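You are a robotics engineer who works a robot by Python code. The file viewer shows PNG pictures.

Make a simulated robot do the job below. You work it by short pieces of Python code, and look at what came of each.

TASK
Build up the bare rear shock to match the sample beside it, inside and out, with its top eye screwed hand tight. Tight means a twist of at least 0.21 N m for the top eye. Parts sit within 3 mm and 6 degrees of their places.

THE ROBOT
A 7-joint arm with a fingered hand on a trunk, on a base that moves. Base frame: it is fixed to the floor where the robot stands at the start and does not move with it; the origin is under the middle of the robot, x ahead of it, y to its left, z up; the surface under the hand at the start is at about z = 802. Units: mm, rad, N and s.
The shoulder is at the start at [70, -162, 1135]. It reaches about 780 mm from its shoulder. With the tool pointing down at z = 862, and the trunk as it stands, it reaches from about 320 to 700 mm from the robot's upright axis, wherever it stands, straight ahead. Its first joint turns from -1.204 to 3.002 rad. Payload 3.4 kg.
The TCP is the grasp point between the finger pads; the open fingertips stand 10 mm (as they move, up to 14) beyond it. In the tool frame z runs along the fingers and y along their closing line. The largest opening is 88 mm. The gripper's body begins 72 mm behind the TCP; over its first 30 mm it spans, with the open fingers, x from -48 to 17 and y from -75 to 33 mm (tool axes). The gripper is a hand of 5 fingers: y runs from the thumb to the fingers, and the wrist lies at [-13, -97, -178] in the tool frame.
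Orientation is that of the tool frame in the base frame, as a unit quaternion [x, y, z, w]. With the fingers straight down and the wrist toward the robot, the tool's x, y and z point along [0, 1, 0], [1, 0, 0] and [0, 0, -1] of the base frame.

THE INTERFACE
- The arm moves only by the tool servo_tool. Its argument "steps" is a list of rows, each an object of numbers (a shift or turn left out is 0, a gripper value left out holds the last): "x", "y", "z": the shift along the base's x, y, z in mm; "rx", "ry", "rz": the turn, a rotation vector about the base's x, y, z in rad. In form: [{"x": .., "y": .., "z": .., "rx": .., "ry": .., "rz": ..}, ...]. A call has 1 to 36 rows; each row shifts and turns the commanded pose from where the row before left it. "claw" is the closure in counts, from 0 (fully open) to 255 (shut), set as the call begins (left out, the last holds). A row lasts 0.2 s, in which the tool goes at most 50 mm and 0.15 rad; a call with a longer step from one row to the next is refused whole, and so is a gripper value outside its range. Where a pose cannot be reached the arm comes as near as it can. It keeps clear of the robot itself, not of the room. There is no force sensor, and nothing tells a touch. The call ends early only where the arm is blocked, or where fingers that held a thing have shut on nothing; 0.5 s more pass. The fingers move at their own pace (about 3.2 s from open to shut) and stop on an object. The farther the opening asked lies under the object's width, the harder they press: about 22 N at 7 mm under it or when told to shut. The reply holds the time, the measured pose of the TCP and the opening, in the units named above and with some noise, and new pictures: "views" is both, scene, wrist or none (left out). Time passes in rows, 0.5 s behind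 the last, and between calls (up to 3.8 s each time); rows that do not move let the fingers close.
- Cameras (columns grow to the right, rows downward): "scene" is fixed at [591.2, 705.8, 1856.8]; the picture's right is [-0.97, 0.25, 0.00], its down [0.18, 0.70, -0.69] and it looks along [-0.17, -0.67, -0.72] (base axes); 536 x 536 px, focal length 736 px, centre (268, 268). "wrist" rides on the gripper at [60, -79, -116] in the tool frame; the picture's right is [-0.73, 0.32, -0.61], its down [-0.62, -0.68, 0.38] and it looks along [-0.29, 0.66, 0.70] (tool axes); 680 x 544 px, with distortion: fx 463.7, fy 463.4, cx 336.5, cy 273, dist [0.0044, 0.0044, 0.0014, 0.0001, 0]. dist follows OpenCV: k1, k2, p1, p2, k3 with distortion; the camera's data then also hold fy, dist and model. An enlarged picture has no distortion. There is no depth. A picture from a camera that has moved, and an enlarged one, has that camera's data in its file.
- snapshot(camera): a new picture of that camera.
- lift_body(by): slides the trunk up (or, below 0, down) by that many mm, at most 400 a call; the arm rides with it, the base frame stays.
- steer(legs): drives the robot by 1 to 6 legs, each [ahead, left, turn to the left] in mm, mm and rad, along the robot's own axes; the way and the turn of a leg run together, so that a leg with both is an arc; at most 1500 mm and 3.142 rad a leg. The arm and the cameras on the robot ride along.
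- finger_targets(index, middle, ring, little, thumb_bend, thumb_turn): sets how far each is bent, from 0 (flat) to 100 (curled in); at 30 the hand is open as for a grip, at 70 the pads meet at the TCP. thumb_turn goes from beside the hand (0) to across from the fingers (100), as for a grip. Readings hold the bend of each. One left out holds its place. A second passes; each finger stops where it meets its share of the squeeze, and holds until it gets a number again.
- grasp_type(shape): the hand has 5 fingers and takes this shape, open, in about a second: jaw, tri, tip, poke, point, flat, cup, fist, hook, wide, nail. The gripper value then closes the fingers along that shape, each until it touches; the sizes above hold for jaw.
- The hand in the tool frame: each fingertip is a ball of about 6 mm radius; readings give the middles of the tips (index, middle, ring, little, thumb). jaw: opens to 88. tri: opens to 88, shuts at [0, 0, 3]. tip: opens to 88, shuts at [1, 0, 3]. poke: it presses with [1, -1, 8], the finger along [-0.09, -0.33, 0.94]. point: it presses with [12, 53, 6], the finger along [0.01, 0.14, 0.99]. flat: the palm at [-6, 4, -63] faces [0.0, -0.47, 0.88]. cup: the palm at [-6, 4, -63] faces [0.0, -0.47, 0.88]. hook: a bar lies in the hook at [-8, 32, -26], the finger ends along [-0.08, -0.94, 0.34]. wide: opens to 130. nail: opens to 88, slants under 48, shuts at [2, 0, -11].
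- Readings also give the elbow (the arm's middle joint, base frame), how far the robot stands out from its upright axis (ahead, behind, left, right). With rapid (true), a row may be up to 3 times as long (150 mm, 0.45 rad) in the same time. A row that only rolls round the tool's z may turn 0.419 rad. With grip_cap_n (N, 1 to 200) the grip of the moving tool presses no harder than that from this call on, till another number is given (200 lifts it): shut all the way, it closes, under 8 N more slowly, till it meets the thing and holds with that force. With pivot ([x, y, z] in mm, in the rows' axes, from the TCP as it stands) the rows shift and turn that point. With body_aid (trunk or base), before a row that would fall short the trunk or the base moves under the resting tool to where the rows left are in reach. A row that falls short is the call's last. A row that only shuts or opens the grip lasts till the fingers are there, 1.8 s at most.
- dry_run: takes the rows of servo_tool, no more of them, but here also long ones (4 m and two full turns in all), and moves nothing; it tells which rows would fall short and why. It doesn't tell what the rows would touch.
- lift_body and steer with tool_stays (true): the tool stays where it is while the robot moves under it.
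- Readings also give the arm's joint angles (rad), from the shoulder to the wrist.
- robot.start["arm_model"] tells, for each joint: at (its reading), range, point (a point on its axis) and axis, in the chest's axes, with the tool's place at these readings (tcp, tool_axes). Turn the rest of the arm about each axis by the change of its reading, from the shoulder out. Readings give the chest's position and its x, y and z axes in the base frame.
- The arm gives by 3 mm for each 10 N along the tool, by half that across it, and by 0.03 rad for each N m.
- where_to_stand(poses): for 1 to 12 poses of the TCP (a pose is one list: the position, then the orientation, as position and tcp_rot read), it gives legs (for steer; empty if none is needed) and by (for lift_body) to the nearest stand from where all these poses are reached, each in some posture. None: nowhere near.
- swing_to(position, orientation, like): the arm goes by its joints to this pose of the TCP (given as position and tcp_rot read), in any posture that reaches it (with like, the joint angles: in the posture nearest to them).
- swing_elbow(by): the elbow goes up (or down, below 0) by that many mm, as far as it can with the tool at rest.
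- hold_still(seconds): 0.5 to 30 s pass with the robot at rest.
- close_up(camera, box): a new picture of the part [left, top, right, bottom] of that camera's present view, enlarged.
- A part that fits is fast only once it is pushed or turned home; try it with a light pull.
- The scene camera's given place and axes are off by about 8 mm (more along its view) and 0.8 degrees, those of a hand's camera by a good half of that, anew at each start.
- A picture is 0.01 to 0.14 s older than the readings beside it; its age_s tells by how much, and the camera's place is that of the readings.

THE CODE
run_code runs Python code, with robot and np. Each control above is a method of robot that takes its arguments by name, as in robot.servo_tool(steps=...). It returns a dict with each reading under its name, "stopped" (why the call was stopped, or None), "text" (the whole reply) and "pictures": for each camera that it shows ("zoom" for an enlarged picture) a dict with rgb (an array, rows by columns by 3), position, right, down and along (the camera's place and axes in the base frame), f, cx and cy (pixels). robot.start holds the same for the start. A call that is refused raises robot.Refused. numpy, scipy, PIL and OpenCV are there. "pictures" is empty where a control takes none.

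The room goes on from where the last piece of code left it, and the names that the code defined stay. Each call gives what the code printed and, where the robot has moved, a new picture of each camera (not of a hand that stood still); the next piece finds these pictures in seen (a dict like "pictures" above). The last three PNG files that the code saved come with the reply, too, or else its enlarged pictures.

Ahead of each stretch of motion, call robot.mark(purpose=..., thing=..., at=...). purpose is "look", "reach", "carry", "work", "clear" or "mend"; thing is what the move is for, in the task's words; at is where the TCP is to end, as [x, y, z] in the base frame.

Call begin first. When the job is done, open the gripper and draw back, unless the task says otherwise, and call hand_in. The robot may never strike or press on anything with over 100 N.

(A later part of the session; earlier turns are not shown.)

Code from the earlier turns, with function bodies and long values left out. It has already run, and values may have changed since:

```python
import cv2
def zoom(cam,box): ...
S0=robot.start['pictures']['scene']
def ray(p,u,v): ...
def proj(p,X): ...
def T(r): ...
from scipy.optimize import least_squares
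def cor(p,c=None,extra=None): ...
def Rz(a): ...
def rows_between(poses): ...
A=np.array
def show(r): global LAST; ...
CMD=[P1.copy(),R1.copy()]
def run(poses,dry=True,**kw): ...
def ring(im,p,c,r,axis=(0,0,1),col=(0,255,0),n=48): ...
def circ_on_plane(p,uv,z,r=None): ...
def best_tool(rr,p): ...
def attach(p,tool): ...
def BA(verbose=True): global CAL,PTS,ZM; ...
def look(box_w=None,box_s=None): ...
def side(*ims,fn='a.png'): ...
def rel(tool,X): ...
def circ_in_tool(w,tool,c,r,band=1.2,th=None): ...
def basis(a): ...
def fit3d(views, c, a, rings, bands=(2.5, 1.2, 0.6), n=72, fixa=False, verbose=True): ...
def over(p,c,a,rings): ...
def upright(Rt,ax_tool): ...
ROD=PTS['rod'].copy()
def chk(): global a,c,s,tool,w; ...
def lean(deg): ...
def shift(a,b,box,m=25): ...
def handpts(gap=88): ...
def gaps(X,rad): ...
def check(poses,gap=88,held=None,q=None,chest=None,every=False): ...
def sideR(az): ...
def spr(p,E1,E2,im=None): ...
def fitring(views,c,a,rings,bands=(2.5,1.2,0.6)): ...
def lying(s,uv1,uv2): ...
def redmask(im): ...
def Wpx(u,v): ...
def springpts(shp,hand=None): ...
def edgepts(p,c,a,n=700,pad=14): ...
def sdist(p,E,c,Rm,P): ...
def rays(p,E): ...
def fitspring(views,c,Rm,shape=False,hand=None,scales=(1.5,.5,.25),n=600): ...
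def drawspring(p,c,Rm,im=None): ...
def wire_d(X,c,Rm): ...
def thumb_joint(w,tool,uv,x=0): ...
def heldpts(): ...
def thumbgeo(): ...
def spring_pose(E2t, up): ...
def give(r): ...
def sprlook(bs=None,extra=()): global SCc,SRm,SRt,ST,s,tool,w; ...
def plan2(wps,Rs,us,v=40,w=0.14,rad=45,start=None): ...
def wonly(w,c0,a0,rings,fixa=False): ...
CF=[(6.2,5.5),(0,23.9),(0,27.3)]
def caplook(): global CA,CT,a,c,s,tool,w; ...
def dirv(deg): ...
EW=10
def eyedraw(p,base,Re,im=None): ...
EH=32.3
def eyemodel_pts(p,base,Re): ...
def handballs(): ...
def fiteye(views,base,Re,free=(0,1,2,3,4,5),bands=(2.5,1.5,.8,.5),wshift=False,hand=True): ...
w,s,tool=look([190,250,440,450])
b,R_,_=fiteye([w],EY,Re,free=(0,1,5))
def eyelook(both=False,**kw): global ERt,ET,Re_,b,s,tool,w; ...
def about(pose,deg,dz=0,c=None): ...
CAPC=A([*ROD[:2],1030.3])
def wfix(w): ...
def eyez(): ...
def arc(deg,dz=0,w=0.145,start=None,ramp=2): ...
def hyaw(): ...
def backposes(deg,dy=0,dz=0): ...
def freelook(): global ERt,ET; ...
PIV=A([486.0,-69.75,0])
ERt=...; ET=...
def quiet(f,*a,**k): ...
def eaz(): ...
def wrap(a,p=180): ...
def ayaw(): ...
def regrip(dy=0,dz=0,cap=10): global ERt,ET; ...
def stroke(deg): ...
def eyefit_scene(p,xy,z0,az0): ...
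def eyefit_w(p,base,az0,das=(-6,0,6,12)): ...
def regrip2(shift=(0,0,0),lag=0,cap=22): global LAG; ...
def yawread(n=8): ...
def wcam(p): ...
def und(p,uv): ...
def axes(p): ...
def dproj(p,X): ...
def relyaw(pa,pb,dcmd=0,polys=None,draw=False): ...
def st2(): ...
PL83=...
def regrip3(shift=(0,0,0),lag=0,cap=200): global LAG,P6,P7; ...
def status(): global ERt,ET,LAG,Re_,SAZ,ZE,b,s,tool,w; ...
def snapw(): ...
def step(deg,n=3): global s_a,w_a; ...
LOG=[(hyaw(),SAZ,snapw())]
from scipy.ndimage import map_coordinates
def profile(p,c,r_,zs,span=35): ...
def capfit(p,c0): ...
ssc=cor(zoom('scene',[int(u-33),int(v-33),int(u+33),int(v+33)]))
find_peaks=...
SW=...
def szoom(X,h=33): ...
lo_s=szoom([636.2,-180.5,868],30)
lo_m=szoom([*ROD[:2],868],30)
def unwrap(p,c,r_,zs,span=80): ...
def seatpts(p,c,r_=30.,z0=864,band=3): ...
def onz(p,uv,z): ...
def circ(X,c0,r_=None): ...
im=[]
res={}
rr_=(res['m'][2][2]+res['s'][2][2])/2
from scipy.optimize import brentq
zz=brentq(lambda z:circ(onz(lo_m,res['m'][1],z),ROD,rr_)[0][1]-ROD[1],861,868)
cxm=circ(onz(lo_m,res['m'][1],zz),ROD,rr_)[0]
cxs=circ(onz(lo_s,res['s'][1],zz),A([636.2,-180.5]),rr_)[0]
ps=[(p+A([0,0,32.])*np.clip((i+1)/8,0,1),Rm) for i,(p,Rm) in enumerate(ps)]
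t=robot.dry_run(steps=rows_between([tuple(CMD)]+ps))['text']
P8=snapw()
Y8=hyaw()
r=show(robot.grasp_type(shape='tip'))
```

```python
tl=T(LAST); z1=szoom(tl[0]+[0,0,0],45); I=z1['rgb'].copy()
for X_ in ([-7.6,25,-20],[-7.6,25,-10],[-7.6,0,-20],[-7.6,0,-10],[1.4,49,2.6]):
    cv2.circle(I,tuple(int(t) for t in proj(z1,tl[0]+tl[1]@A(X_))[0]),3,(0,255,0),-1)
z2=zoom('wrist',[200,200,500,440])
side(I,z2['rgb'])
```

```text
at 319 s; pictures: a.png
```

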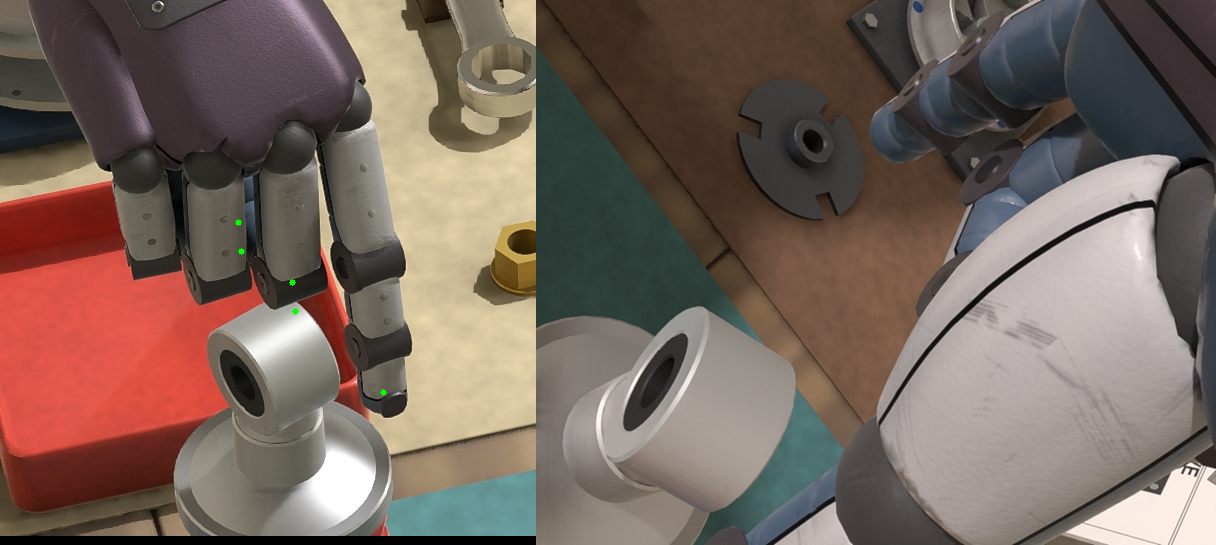

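```python
tgt=CMD[0]+A([0,0,-33.0])+CMD[1]@A([-1.9,-1.3,0]); p0=CMD[0].copy()
us=np.cumsum([.5,1,1,1,1,.6,.3]); us/=us[-1]
ps=[(p0+(tgt-p0)*u_,CMD[1].copy()) for u_ in us]
robot.mark(purpose='reach',thing='top eye',at=[float(x) for x in tgt])
r=run(ps,claw=115)
LAG=-85; status(); P9=snapw(); Y9=hyaw()
rg=ET+EH*ERt[:,2]
if abs(rg[0]-.5)<1.6 and abs(rg[2]-2.3)<1.6:
    robot.mark(purpose='work',thing='top eye',at=[float(x) for x in tgt])
    r=run([tuple(CMD)],dry=False,claw=255,grip_cap_n=200); status()
```

```text
t 321.3 pos [ 486.9  -67.5 1071.9] yaw 110.73 z [-0.011 -0.006 -1.   ] gap 48.2 stopped None 
 q [1.581, 0.613, -1.819, 1.438, 2.257, -1.117, -1.335] chest [1.5, -1.7, 1315.0] 
 bend [48.0, 93.0, 95.0, 96.0, 48.0, 100.0] tips [[-0.5, 30.1, 3.6], [-6.6, -2.8, -39.8], [-21.8, -5.9, -46.7], [-30.6, -7.0, -52.5], [0.5, -31.0, 2.3]]
 rows 7 err [0.383 1.299 3.419] [-0.95   1.399 -3.868] elbow [338.7, -315.6, 1310.4]
t 321 z 1036.46 az 26.8 (scene 24.5) inl 0.73 0.59 cmd yaw 111.0 hand lag -0.22 / -0.24 grip lag 5.8 ring [ 0.4 -1.4  2.8] err [0.4 1.3 3.4] gap 48.2 
   tips [[-0.5, 30.1, 3.6], [-6.6, -2.8, -39.8], [0.5, -31.0, 2.3]] [48.0, 93.0, 95.0, 96.0, 48.0, 100.0]
t 323.1 pos [ 485.5  -67.3 1072.3] yaw 110.87 z [-0.011 -0.006 -1.   ] gap 22.8 stopped None 
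 q [1.581, 0.613, -1.819, 1.438, 2.257, -1.119, -1.335] chest [1.2, -1.9, 1315.1] 
 bend [60.0, 97.0, 98.0, 99.0, 58.0, 100.0] tips [[0.4, 16.6, 3.0], [-7.3, -2.9, -43.9], [-21.1, -6.6, -50.1], [-29.9, -6.9, -54.6], [0.0, -19.0, 1.7]]
 rows 1 err [-1.017  1.499  3.819] [-0.944  1.413 -1.54 ] elbow [339.9, -314.3, 1312.5]
t 323 z 1035.98 az 26.8 (scene 25.6) inl 0.68 0.55 cmd yaw 111.0 hand lag -0.09 / -0.16 grip lag 5.9 ring [ 0. -1.  4.] err [-1.   1.5  3.8] gap 22.8 
   tips [[0.4, 16.6, 3.0], [-7.3, -2.9, -43.9], [0.0, -19.0, 1.7]] [60.0, 97.0, 98.0, 99.0, 58.0, 100.0]
at 323 s; pictures: scene, wrist, a.png
```

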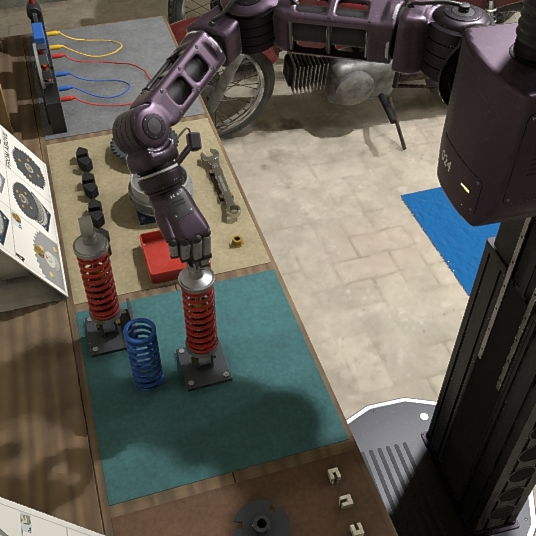

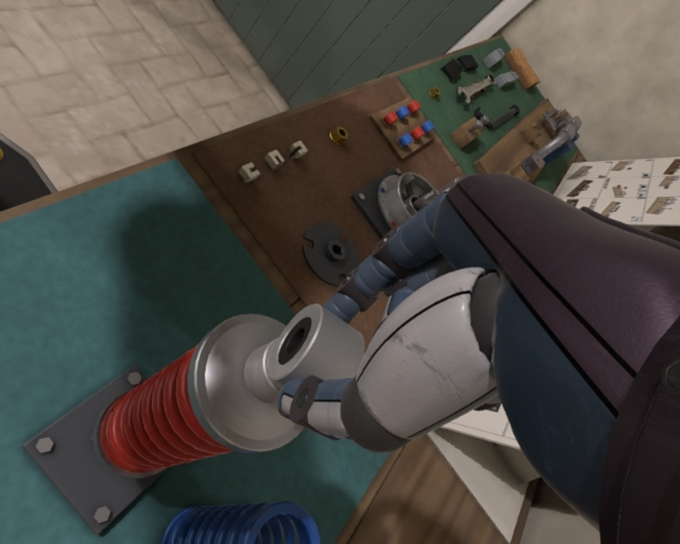

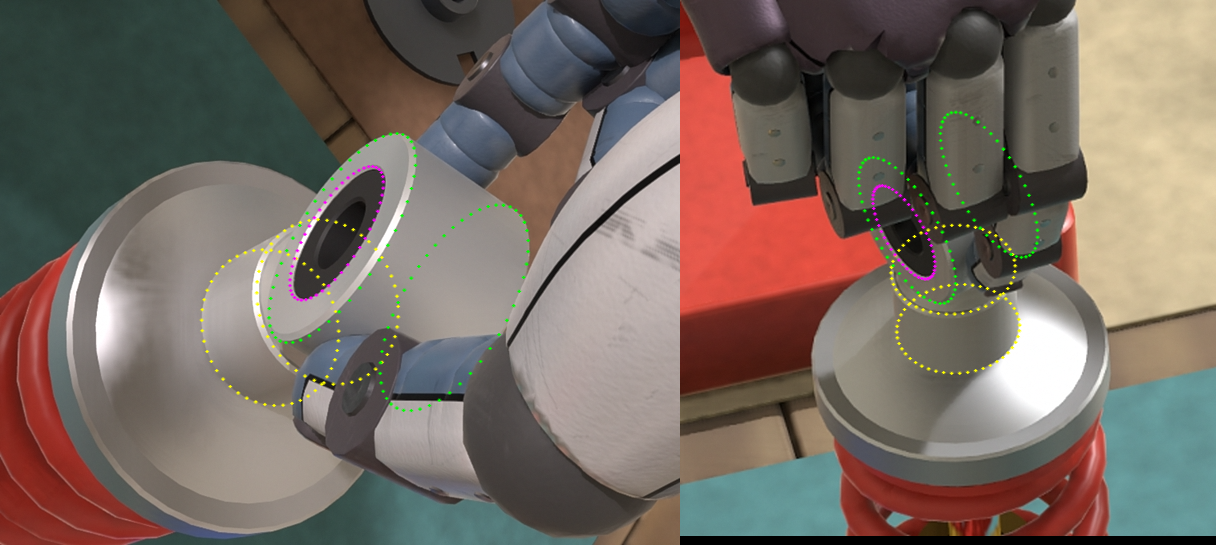

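```python
PL111=[[(8,228),(170,165),(215,150),(235,200),(290,185),(298,230),(295,298),(230,305),(190,345),(130,360),(15,440),(8,440)],[(8,470),(80,535),(8,535)],[(125,535),(170,480),(215,455),(300,455),(320,490),(200,495),(155,535)]]
def step2(deg,n):
    a0=eaz(); ps=[about(tuple(CMD),deg*(i+1)/n,0,PIV) for i in range(n)]
    robot.mark(purpose='work',thing='top eye',at=[float(x) for x in ps[-1][0]])
    r=quiet(run,ps); assert r
    status(); LOG.append((hyaw(),eaz(),snapw())); print('  eye turned %.1f'%wrap(a0-eaz()),end=' '); relyaw(P9,LOG[-1][2],hyaw()-Y9,PL111); return wrap(a0-eaz())
d=step2(-17,4)
```

```text
t 324 z 1035.88 az 14.7 (scene 12.6) inl 0.66 0.60 cmd yaw 94.0 hand lag 0.17 / 0.19 grip lag 10.7 ring [-1.3 -1.8  3.3] err [-2.9  1.7  3.5] gap 21.7 
   tips [[2.4, 16.3, 3.7], [-7.4, -2.7, -49.0], [-4.8, -18.8, 1.9]] [60.0, 100.0, 100.0, 100.0, 60.0, 100.0]
  eye turned 12.2 shift [-2.37  0.06  1.07] rot mrad [ 3.81 -2.2   6.98] sd [0.25 0.23 0.23 0.91 0.8  0.34] corr 0.47 => twist change 0.233 N m
at 324 s; pictures: scene, wrist, a.png
```

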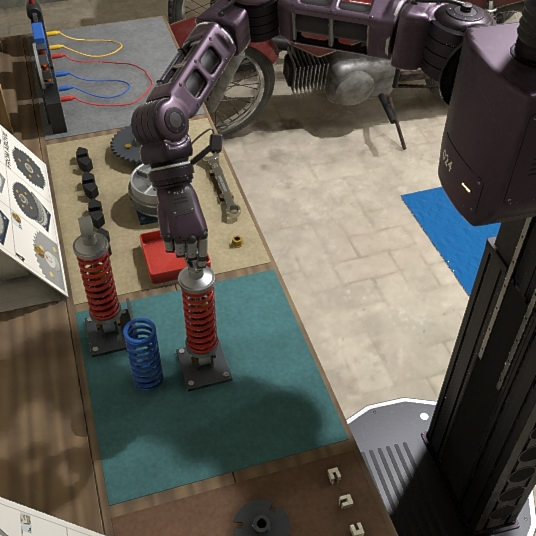

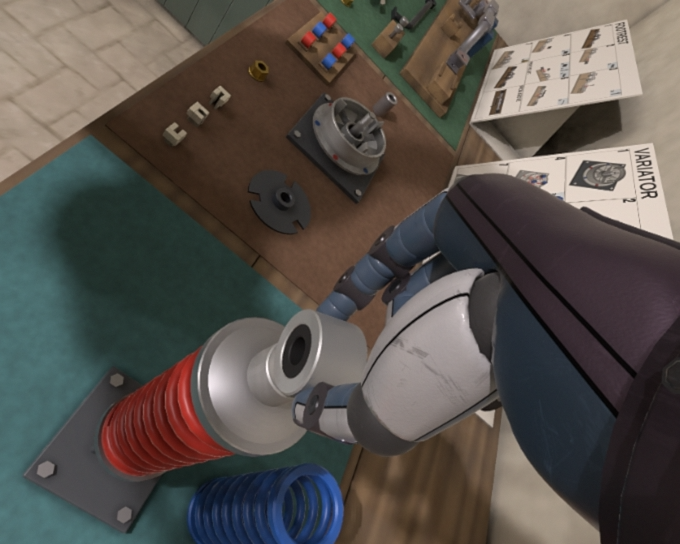

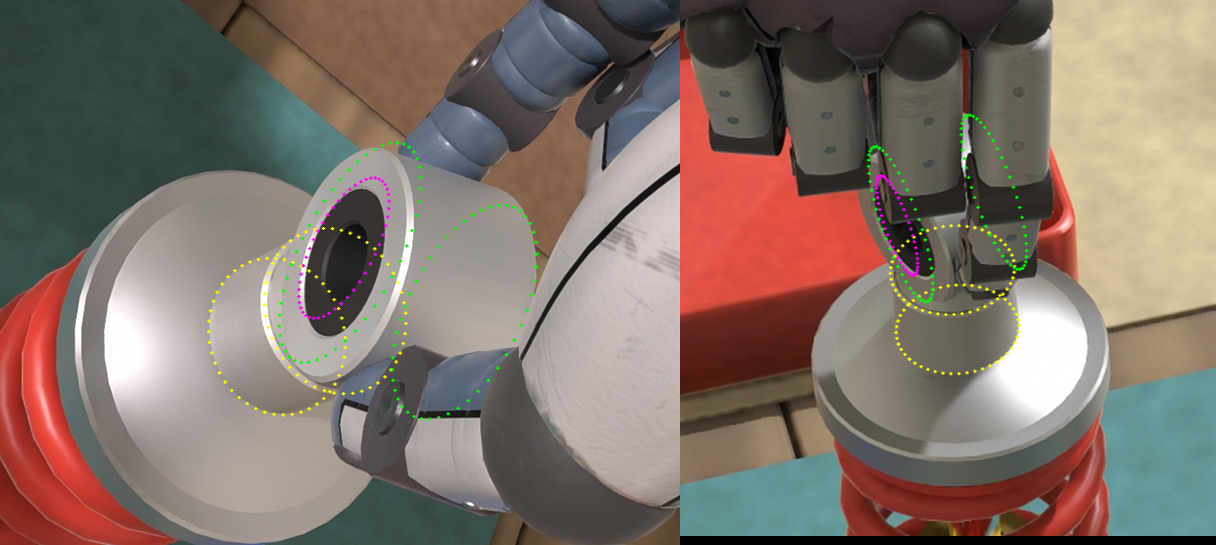

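```python
def bushaz(p,base,az0):
    g=cv2.GaussianBlur(p['rgb'].astype(np.float32).mean(2),(0,0),1); t=np.linspace(0,2*np.pi,48,endpoint=False); best=None
    for az in az0+np.arange(-30,30.1,1):
        Re=Rz(np.radians(az)); sg=np.sign((p['position']-base)@Re[:,0])
        for dx in (-.8,0,.8):
            for dy in (-.8,0,.8):
                v=[]
                for r_ in (8.7,10.4):
                    X=base+[dx,dy,EH]+Re[:,0]*sg*EW+r_*(np.cos(t)[:,None]*Re[:,1]+np.sin(t)[:,None]*Re[:,2]); uv=proj(p,X)-.5
                    v.append(map_coordinates(g,[uv[:,1],uv[:,0]],order=1))
                sc=np.clip(np.log((v[1]+5)/(v[0]+5)),-.3,.6).mean()
                if best is None or sc>best[0]: best=(sc,az,base+[dx,dy,0])
    return best
def status():
    global w,s,tool,b,Re_,ET,ERt,LAG
    u,v=proj(cor(S0),A([*ROD[:2],1052]))[0]
    w,s,tool=look([170,255,420,455],[int(u-33),int(v-33),int(u+33),int(v+33)])
    base=A([*ROD[:2],1036.3])-wfix(w)[0]
    sc,az,base=bushaz(w,base,hyaw()+LAG+5)
    bw,Re_,_=quiet(fiteye,[w],base,Rz(np.radians(az)),free=(0,1,2,5),bands=(1.0,.6,.3))
    b=A([*ROD[:2],1036.3]); ET,ERt=rel(tool,bw),tool[1].T@Re_; LAG=wrap(eaz()-hyaw()+90)-90
    ty=np.degrees(np.arctan2(tool[1][1,1],tool[1][0,1]))
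    print('t %.0f az %.1f (bush %.1f, %.2f) cmd yaw %.1f hand lag %.2f / %.2f grip lag %.1f'%(LAST['clock'],eaz(),az,sc,hyaw(),ayaw()-hyaw(),ty-hyaw(),LAG+90),'ring',(ET+EH*ERt[:,2]).round(1),'err',(T(LAST)[0]-CMD[0]).round(1),'gap',LAST['finger_gap'],'\n   tips',A(LAST['fingertips'])[[0,4]].tolist(),'in eye',((A(LAST['fingertips'])[[0,4]]-ET)@ERt-[0,0,EH]).round(1).tolist(),LAST['bend'])
    side(eyedraw(w,bw,Re_),eyedraw(s,b,Re_))
status()
```

```text
t 324 az 26.1 (bush 22.7, 0.60) cmd yaw 94.0 hand lag 0.17 / 0.19 grip lag 22.2 ring [-1.5 -1.6  3.6] err [-2.9  1.7  3.5] gap 21.7 
   tips [[2.4, 16.3, 3.7], [-4.8, -18.8, 1.9]] in eye [[3.1, 18.0, -0.0], [-3.4, -17.2, 1.6]] [60.0, 100.0, 100.0, 100.0, 60.0, 100.0]
at 324 s; pictures: a.png
```

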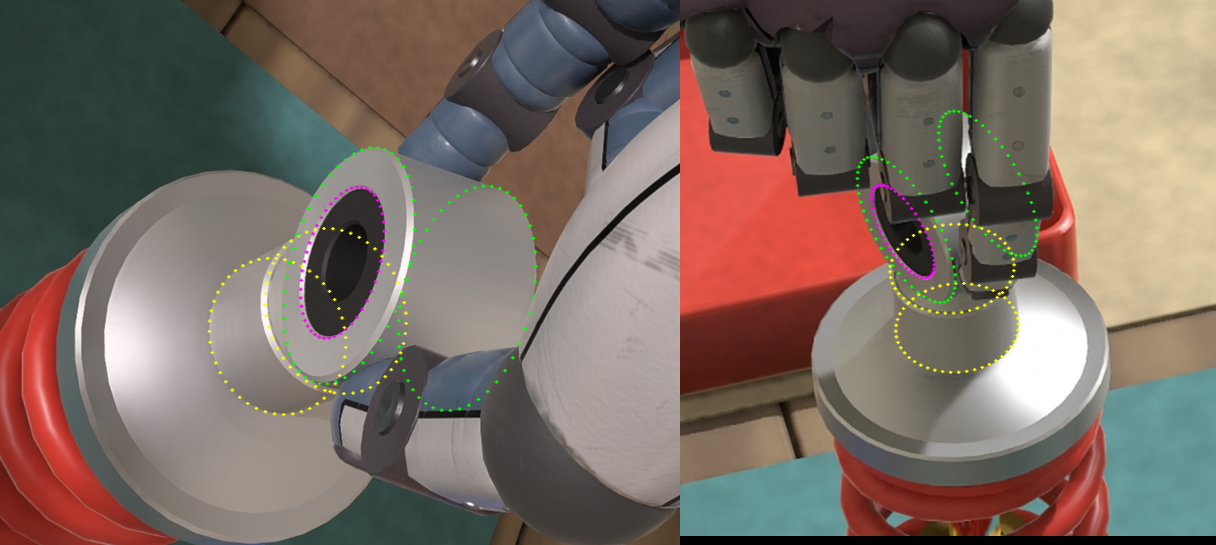

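```python
d=step2(-13,4)
```

```text
t 326 az 25.1 (bush 21.1, 0.60) cmd yaw 81.0 hand lag 0.67 / 0.65 grip lag 34.1 ring [-2.2 -0.9  5.1] err [-1.2  1.9  5.2] gap 22.0 
   tips [[3.1, 15.8, 2.4], [-7.6, -17.8, 1.8]] in eye [[4.8, 16.8, 2.8], [-4.8, -17.1, 3.2]] [61.0, 100.0, 100.0, 100.0, 60.0, 100.0]
  eye turned 1.1 shift [-2.05 -0.34 -1.02] rot mrad [12.42 -6.87 16.02] sd [0.29 0.28 0.24 1.08 0.94 0.38] corr 0.41 => twist change 0.534 N m
at 326 s; pictures: scene, wrist, a.png
```

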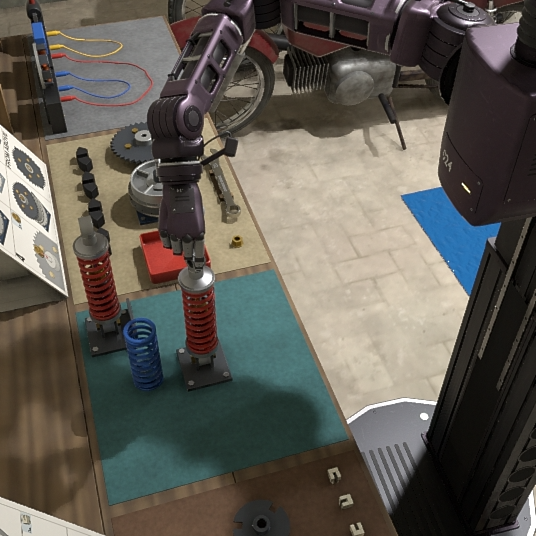

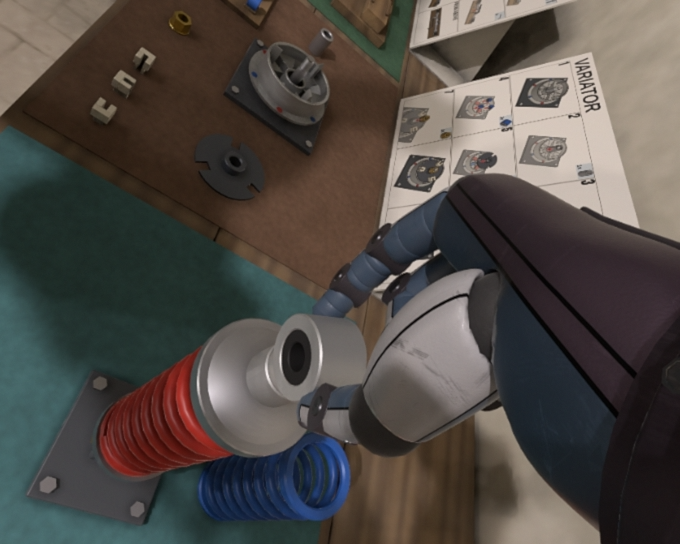

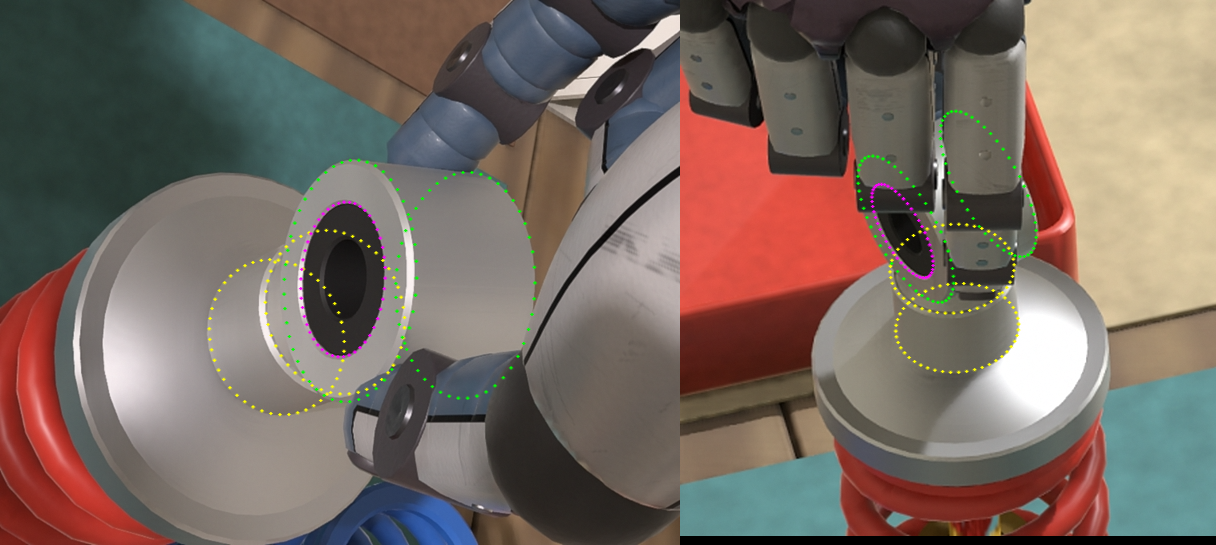

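```python
p0=CMD[0].copy(); us=np.cumsum([.4,.8,1,1,1,1,.8,.4]); us/=us[-1]
ps=[(p0+A([-50*u_**2.5,0,110*(1-(1-u_)**1.3)]),CMD[1].copy()) for u_ in us]
check(ps,gap=60); t=robot.dry_run(steps=rows_between([tuple(CMD)]+ps))['text']; print(t); assert t.startswith('every')
robot.mark(purpose='clear',thing='top eye',at=[float(x) for x in ps[-1][0]])
r=quiet(run,[tuple(CMD)],dry=False,claw=0); print(r['finger_gap']); assert r['finger_gap']>46
status(); P10=snapw()
PL81=[[(8,140),(215,235),(300,290),(290,310),(225,312),(185,355),(135,380),(95,362),(20,490),(8,490)],[(20,115),(130,10),(190,10),(190,130),(130,170)]]
relyaw(P10,LOG[-1][2],0,PL81)
r=run(ps)
```

```text
{'rod': (33, 0), 'blue': (141, 0), 'samp': (129, 0), 'hub': (379, 0), 'tray': (273, 0), 'spring': (31, 0), 'table': (265, 0)} joint margin 0.52
every row is in reach
fingertips at the last pose, as now bent (base frame): [[436.0, -51.0, 1178.0], [444.0, -71.0, 1230.0], [457.0, -75.0, 1236.0], [467.0, -78.0, 1240.0], [440.0, -87.0, 1179.0]]
78.0
t 327 az 24.7 (bush 22.1, 0.60) cmd yaw 81.0 hand lag -0.02 / -0.03 grip lag 33.8 ring [ 0.1 -1.1  2.6] err [0.1 1.6 4.7] gap 78.0 
   tips [[0.4, 48.7, 1.5], [0.0, -50.5, 1.1]] in eye [[27.4, 41.5, 1.2], [-27.4, -41.1, 1.3]] [31.0, 93.0, 95.0, 97.0, 34.0, 98.0]
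shift [-2.12  0.54  1.37] rot mrad [ 2.94 -2.32 12.78] sd [0.11 0.06 0.14 0.27 0.39 0.09] corr 0.98 => twist change 0.426 N m
t 332.5 pos [ 436.4  -68.9 1180.8] yaw 80.94 z [-0.008  0.003 -1.   ] gap 78.0 stopped None 
 q [1.983, 0.841, -1.955, 1.962, 2.1, -0.817, -0.501] chest [1.2, -1.4, 1315.1] 
 bend [31.0, 93.0, 95.0, 97.0, 34.0, 98.0] tips [[0.4, 48.7, 1.5], [-6.9, -2.9, -39.9], [-20.7, -6.0, -47.6], [-30.9, -6.7, -51.4], [0.0, -50.5, 1.1]]
 rows 8 err [-0.523  0.285  2.319] [ 2.28  -3.14  -0.281] elbow [279.2, -377.2, 1397.4]
at 333 s; pictures: scene, wrist, a.png
```

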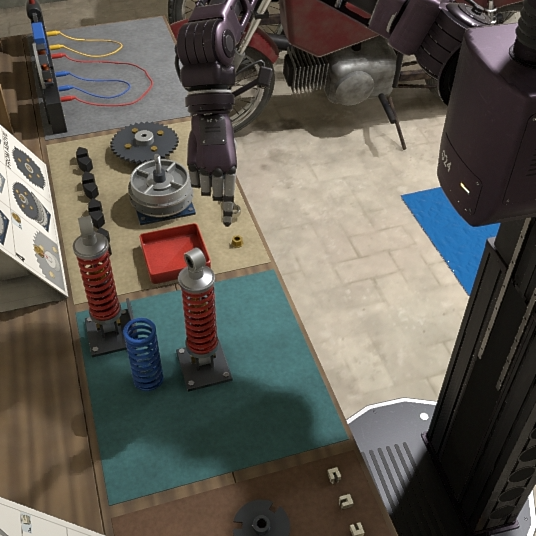

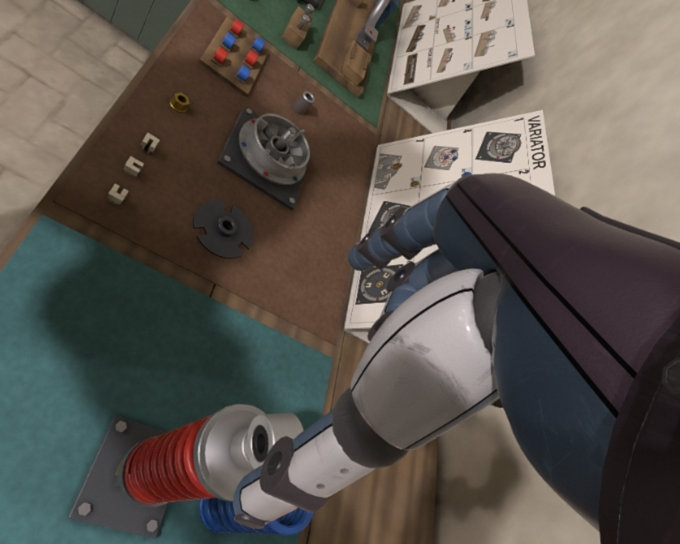

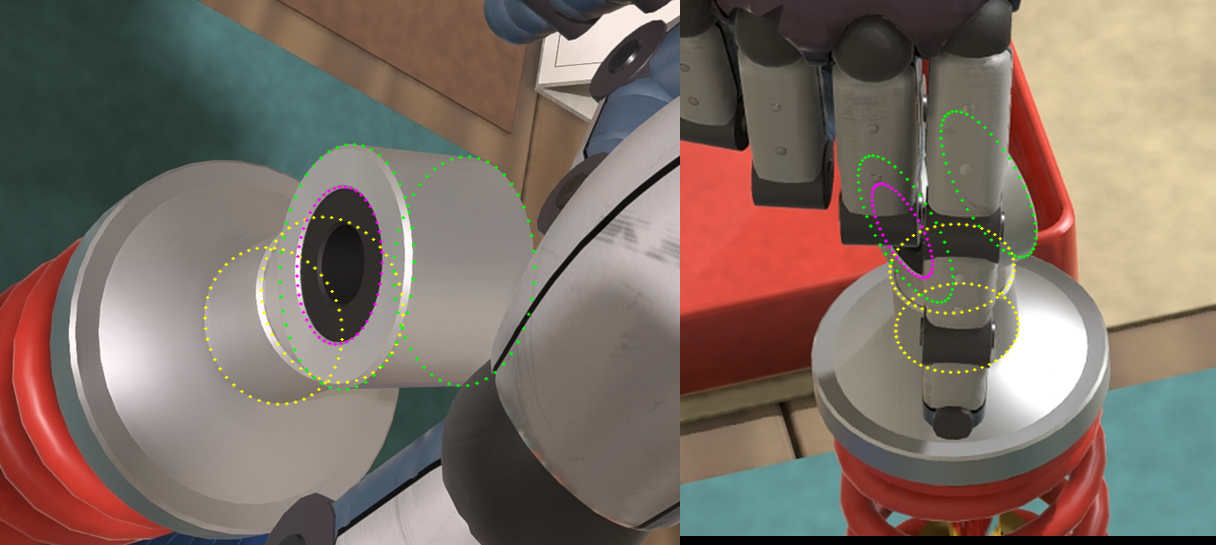

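```python
f1=szoom([636.2,-180.7,965],80); f2=szoom([*ROD[:2],965],80)
side(f1['rgb'],f2['rgb'],fn='a.png')
g1=szoom([636.2,-180.7,985],30); g2=szoom([*ROD[:2],985],32)
side(g1['rgb'],g2['rgb'],fn='b.png')
now=robot.snapshot(camera='scene')['pictures']['scene']
side(S0['rgb'],now['rgb'],fn='c.png')
e=szoom([*ROD[:2],1052]); i2,b2,R2=eyefit_scene(e,ROD[:2],1036.2,25); print(b2,np.degrees(np.arctan2(R2[1,0],R2[0,0])),capfit(e,CAPC))
```

```text
[ 484.982  -68.741 1036.664] 23.877867739104055 [ 485.213  -68.94  1030.3  ]
at 336 s; pictures: a.png, b.png, c.png
```

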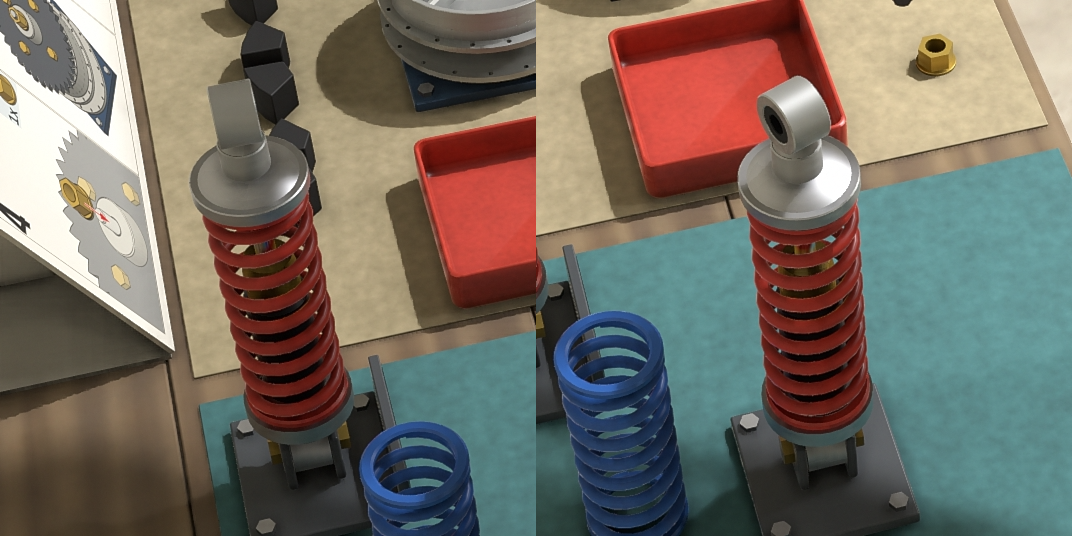

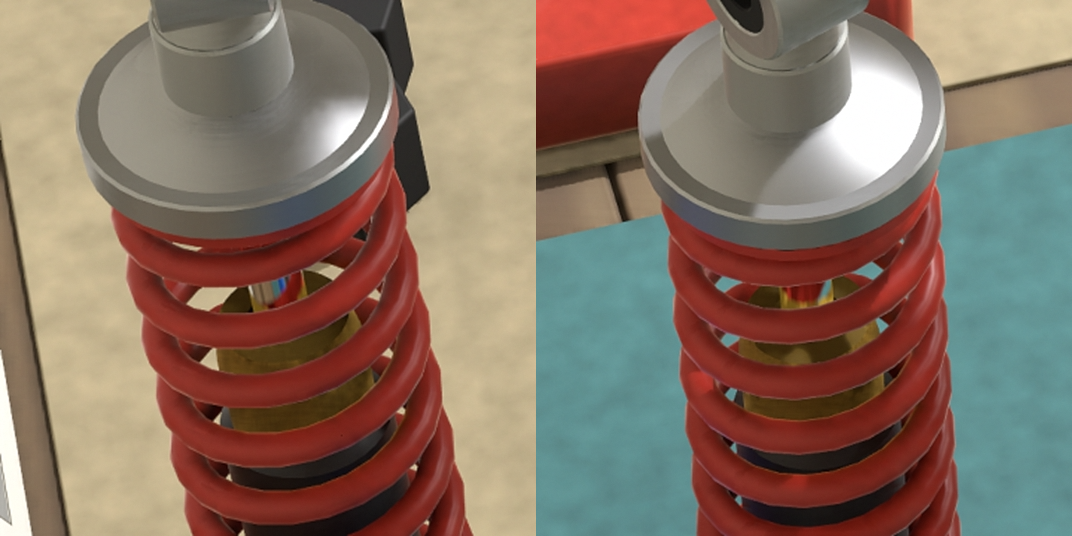

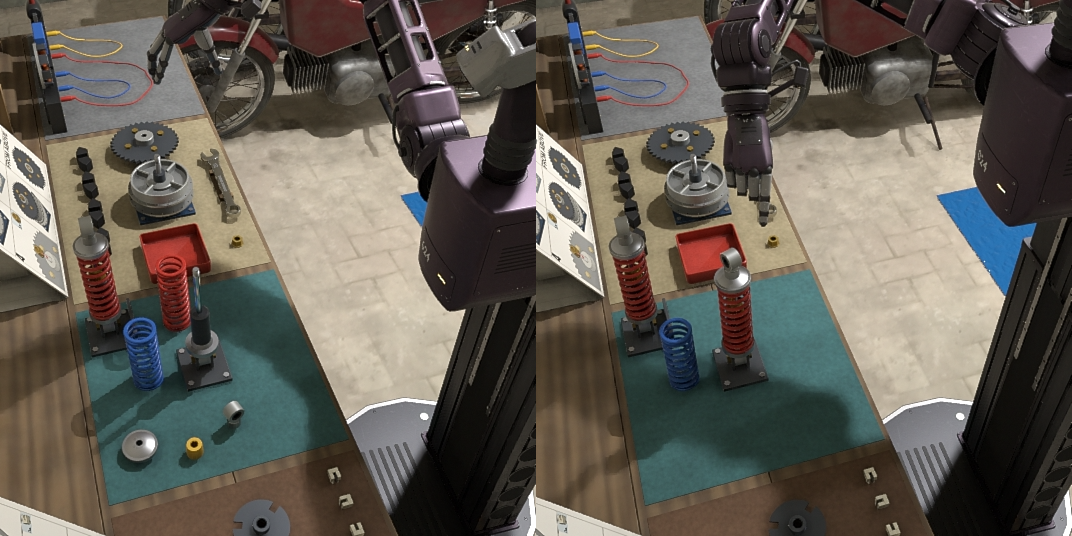

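```python
def neck(p,c,z0=1056,z1=1032):
    zs=np.arange(z0,z1,-0.05); pr=profile(p,A([*c[:2],0]),11.5,zs,60); gr=np.abs(np.gradient(cv2.GaussianBlur(pr,(0,0),1.5),axis=0))[:,15:46].mean(1)
    k,_=find_peaks(gr,prominence=.25); return [(float(round(zs[i],2)),float(round(gr[i],1))) for i in k]
for nm,p,c in (('sample',ssc,cxs),('mine',e,cxm)):
    cc=capfit(p,A([*c[:2],1030.3])); o,d=ray(p,*proj(p,cc)[0]); print(nm,neck(p,c),'cap rim',o+d*(c[1]-o[1])/d[1])
# the same from the other side, by the wrist camera: eye height over the cap's rim
SWc=wcam(SW)
ims=[]
for nm,p,c0,az in (('sample',SWc,A([636.2,-180.7,1030.2]),0),('mine',w,CAPC,24.5)):
    cc,_=fit3d([p],c0,[0,0,1],CF[1:2],fixa=True,bands=(2.5,1.2,.6,.4),verbose=False); o,d=ray(p,*proj(p,cc)[0]); cc=o+d*((c0-o)@d)
    bb,RR,_=fiteye([p],cc+[0,0,6.3],Rz(np.radians(az)),free=(2,5),bands=(1.5,.8,.4),hand=False); print(nm,'eye over cap rim %.2f'%(bb[2]-cc[2]),[(round(a-cc[2],2),g_) for a,g_ in neck(p,cc,cc[2]+24,cc[2]+2)])
    q_=dict(p); q_['rgb']=over(p,cc,[0,0,1],CF[1:]); ims.append(eyedraw(q_,bb,RR))
side(*ims)
```

```text
sample [(1052.9, 1.8), (1052.4, 2.3), (1051.25, 1.8), (1036.15, 0.5)] cap rim [ 636.288 -180.917 1029.965]
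mine [(1055.2, 0.5), (1052.9, 2.9), (1052.35, 3.3), (1051.1, 1.2), (1036.3, 1.4), (1034.85, 0.7)] cap rim [ 485.29   -68.741 1030.509]
eye base [ 636.66  -180.899 1037.668] tilt [0. 0.] az 2.6 dw [0. 0. 0.] inl 0.57 n 212
sample eye over cap rim 6.71 [(np.float64(22.35), 8.9), (np.float64(21.35), 9.6), (np.float64(6.6), 4.7), (np.float64(6.3), 5.2)]
eye base [ 486.541  -68.519 1038.587] tilt [0. 0.] az 24.3 dw [0. 0. 0.] inl 0.54 n 199
mine eye over cap rim 7.66 [(np.float64(23.75), 7.2), (np.float64(22.05), 7.8), (np.float64(7.3), 1.9)]
at 336 s; pictures: a.png
```

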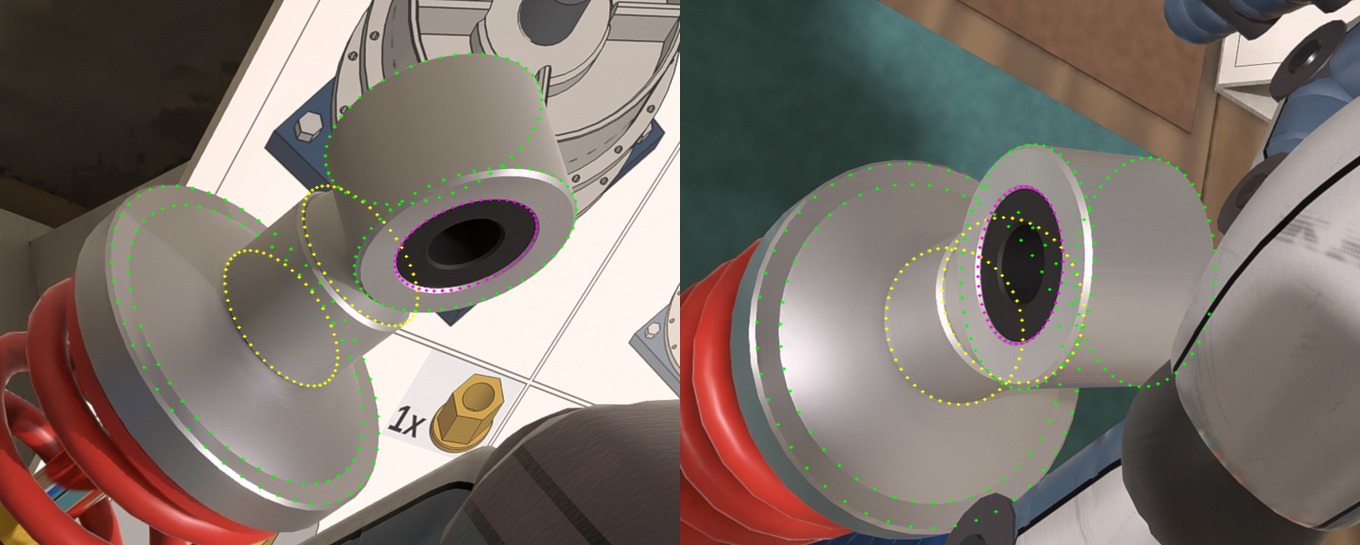

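Request:
hand_in()

```text
Handed in.
```

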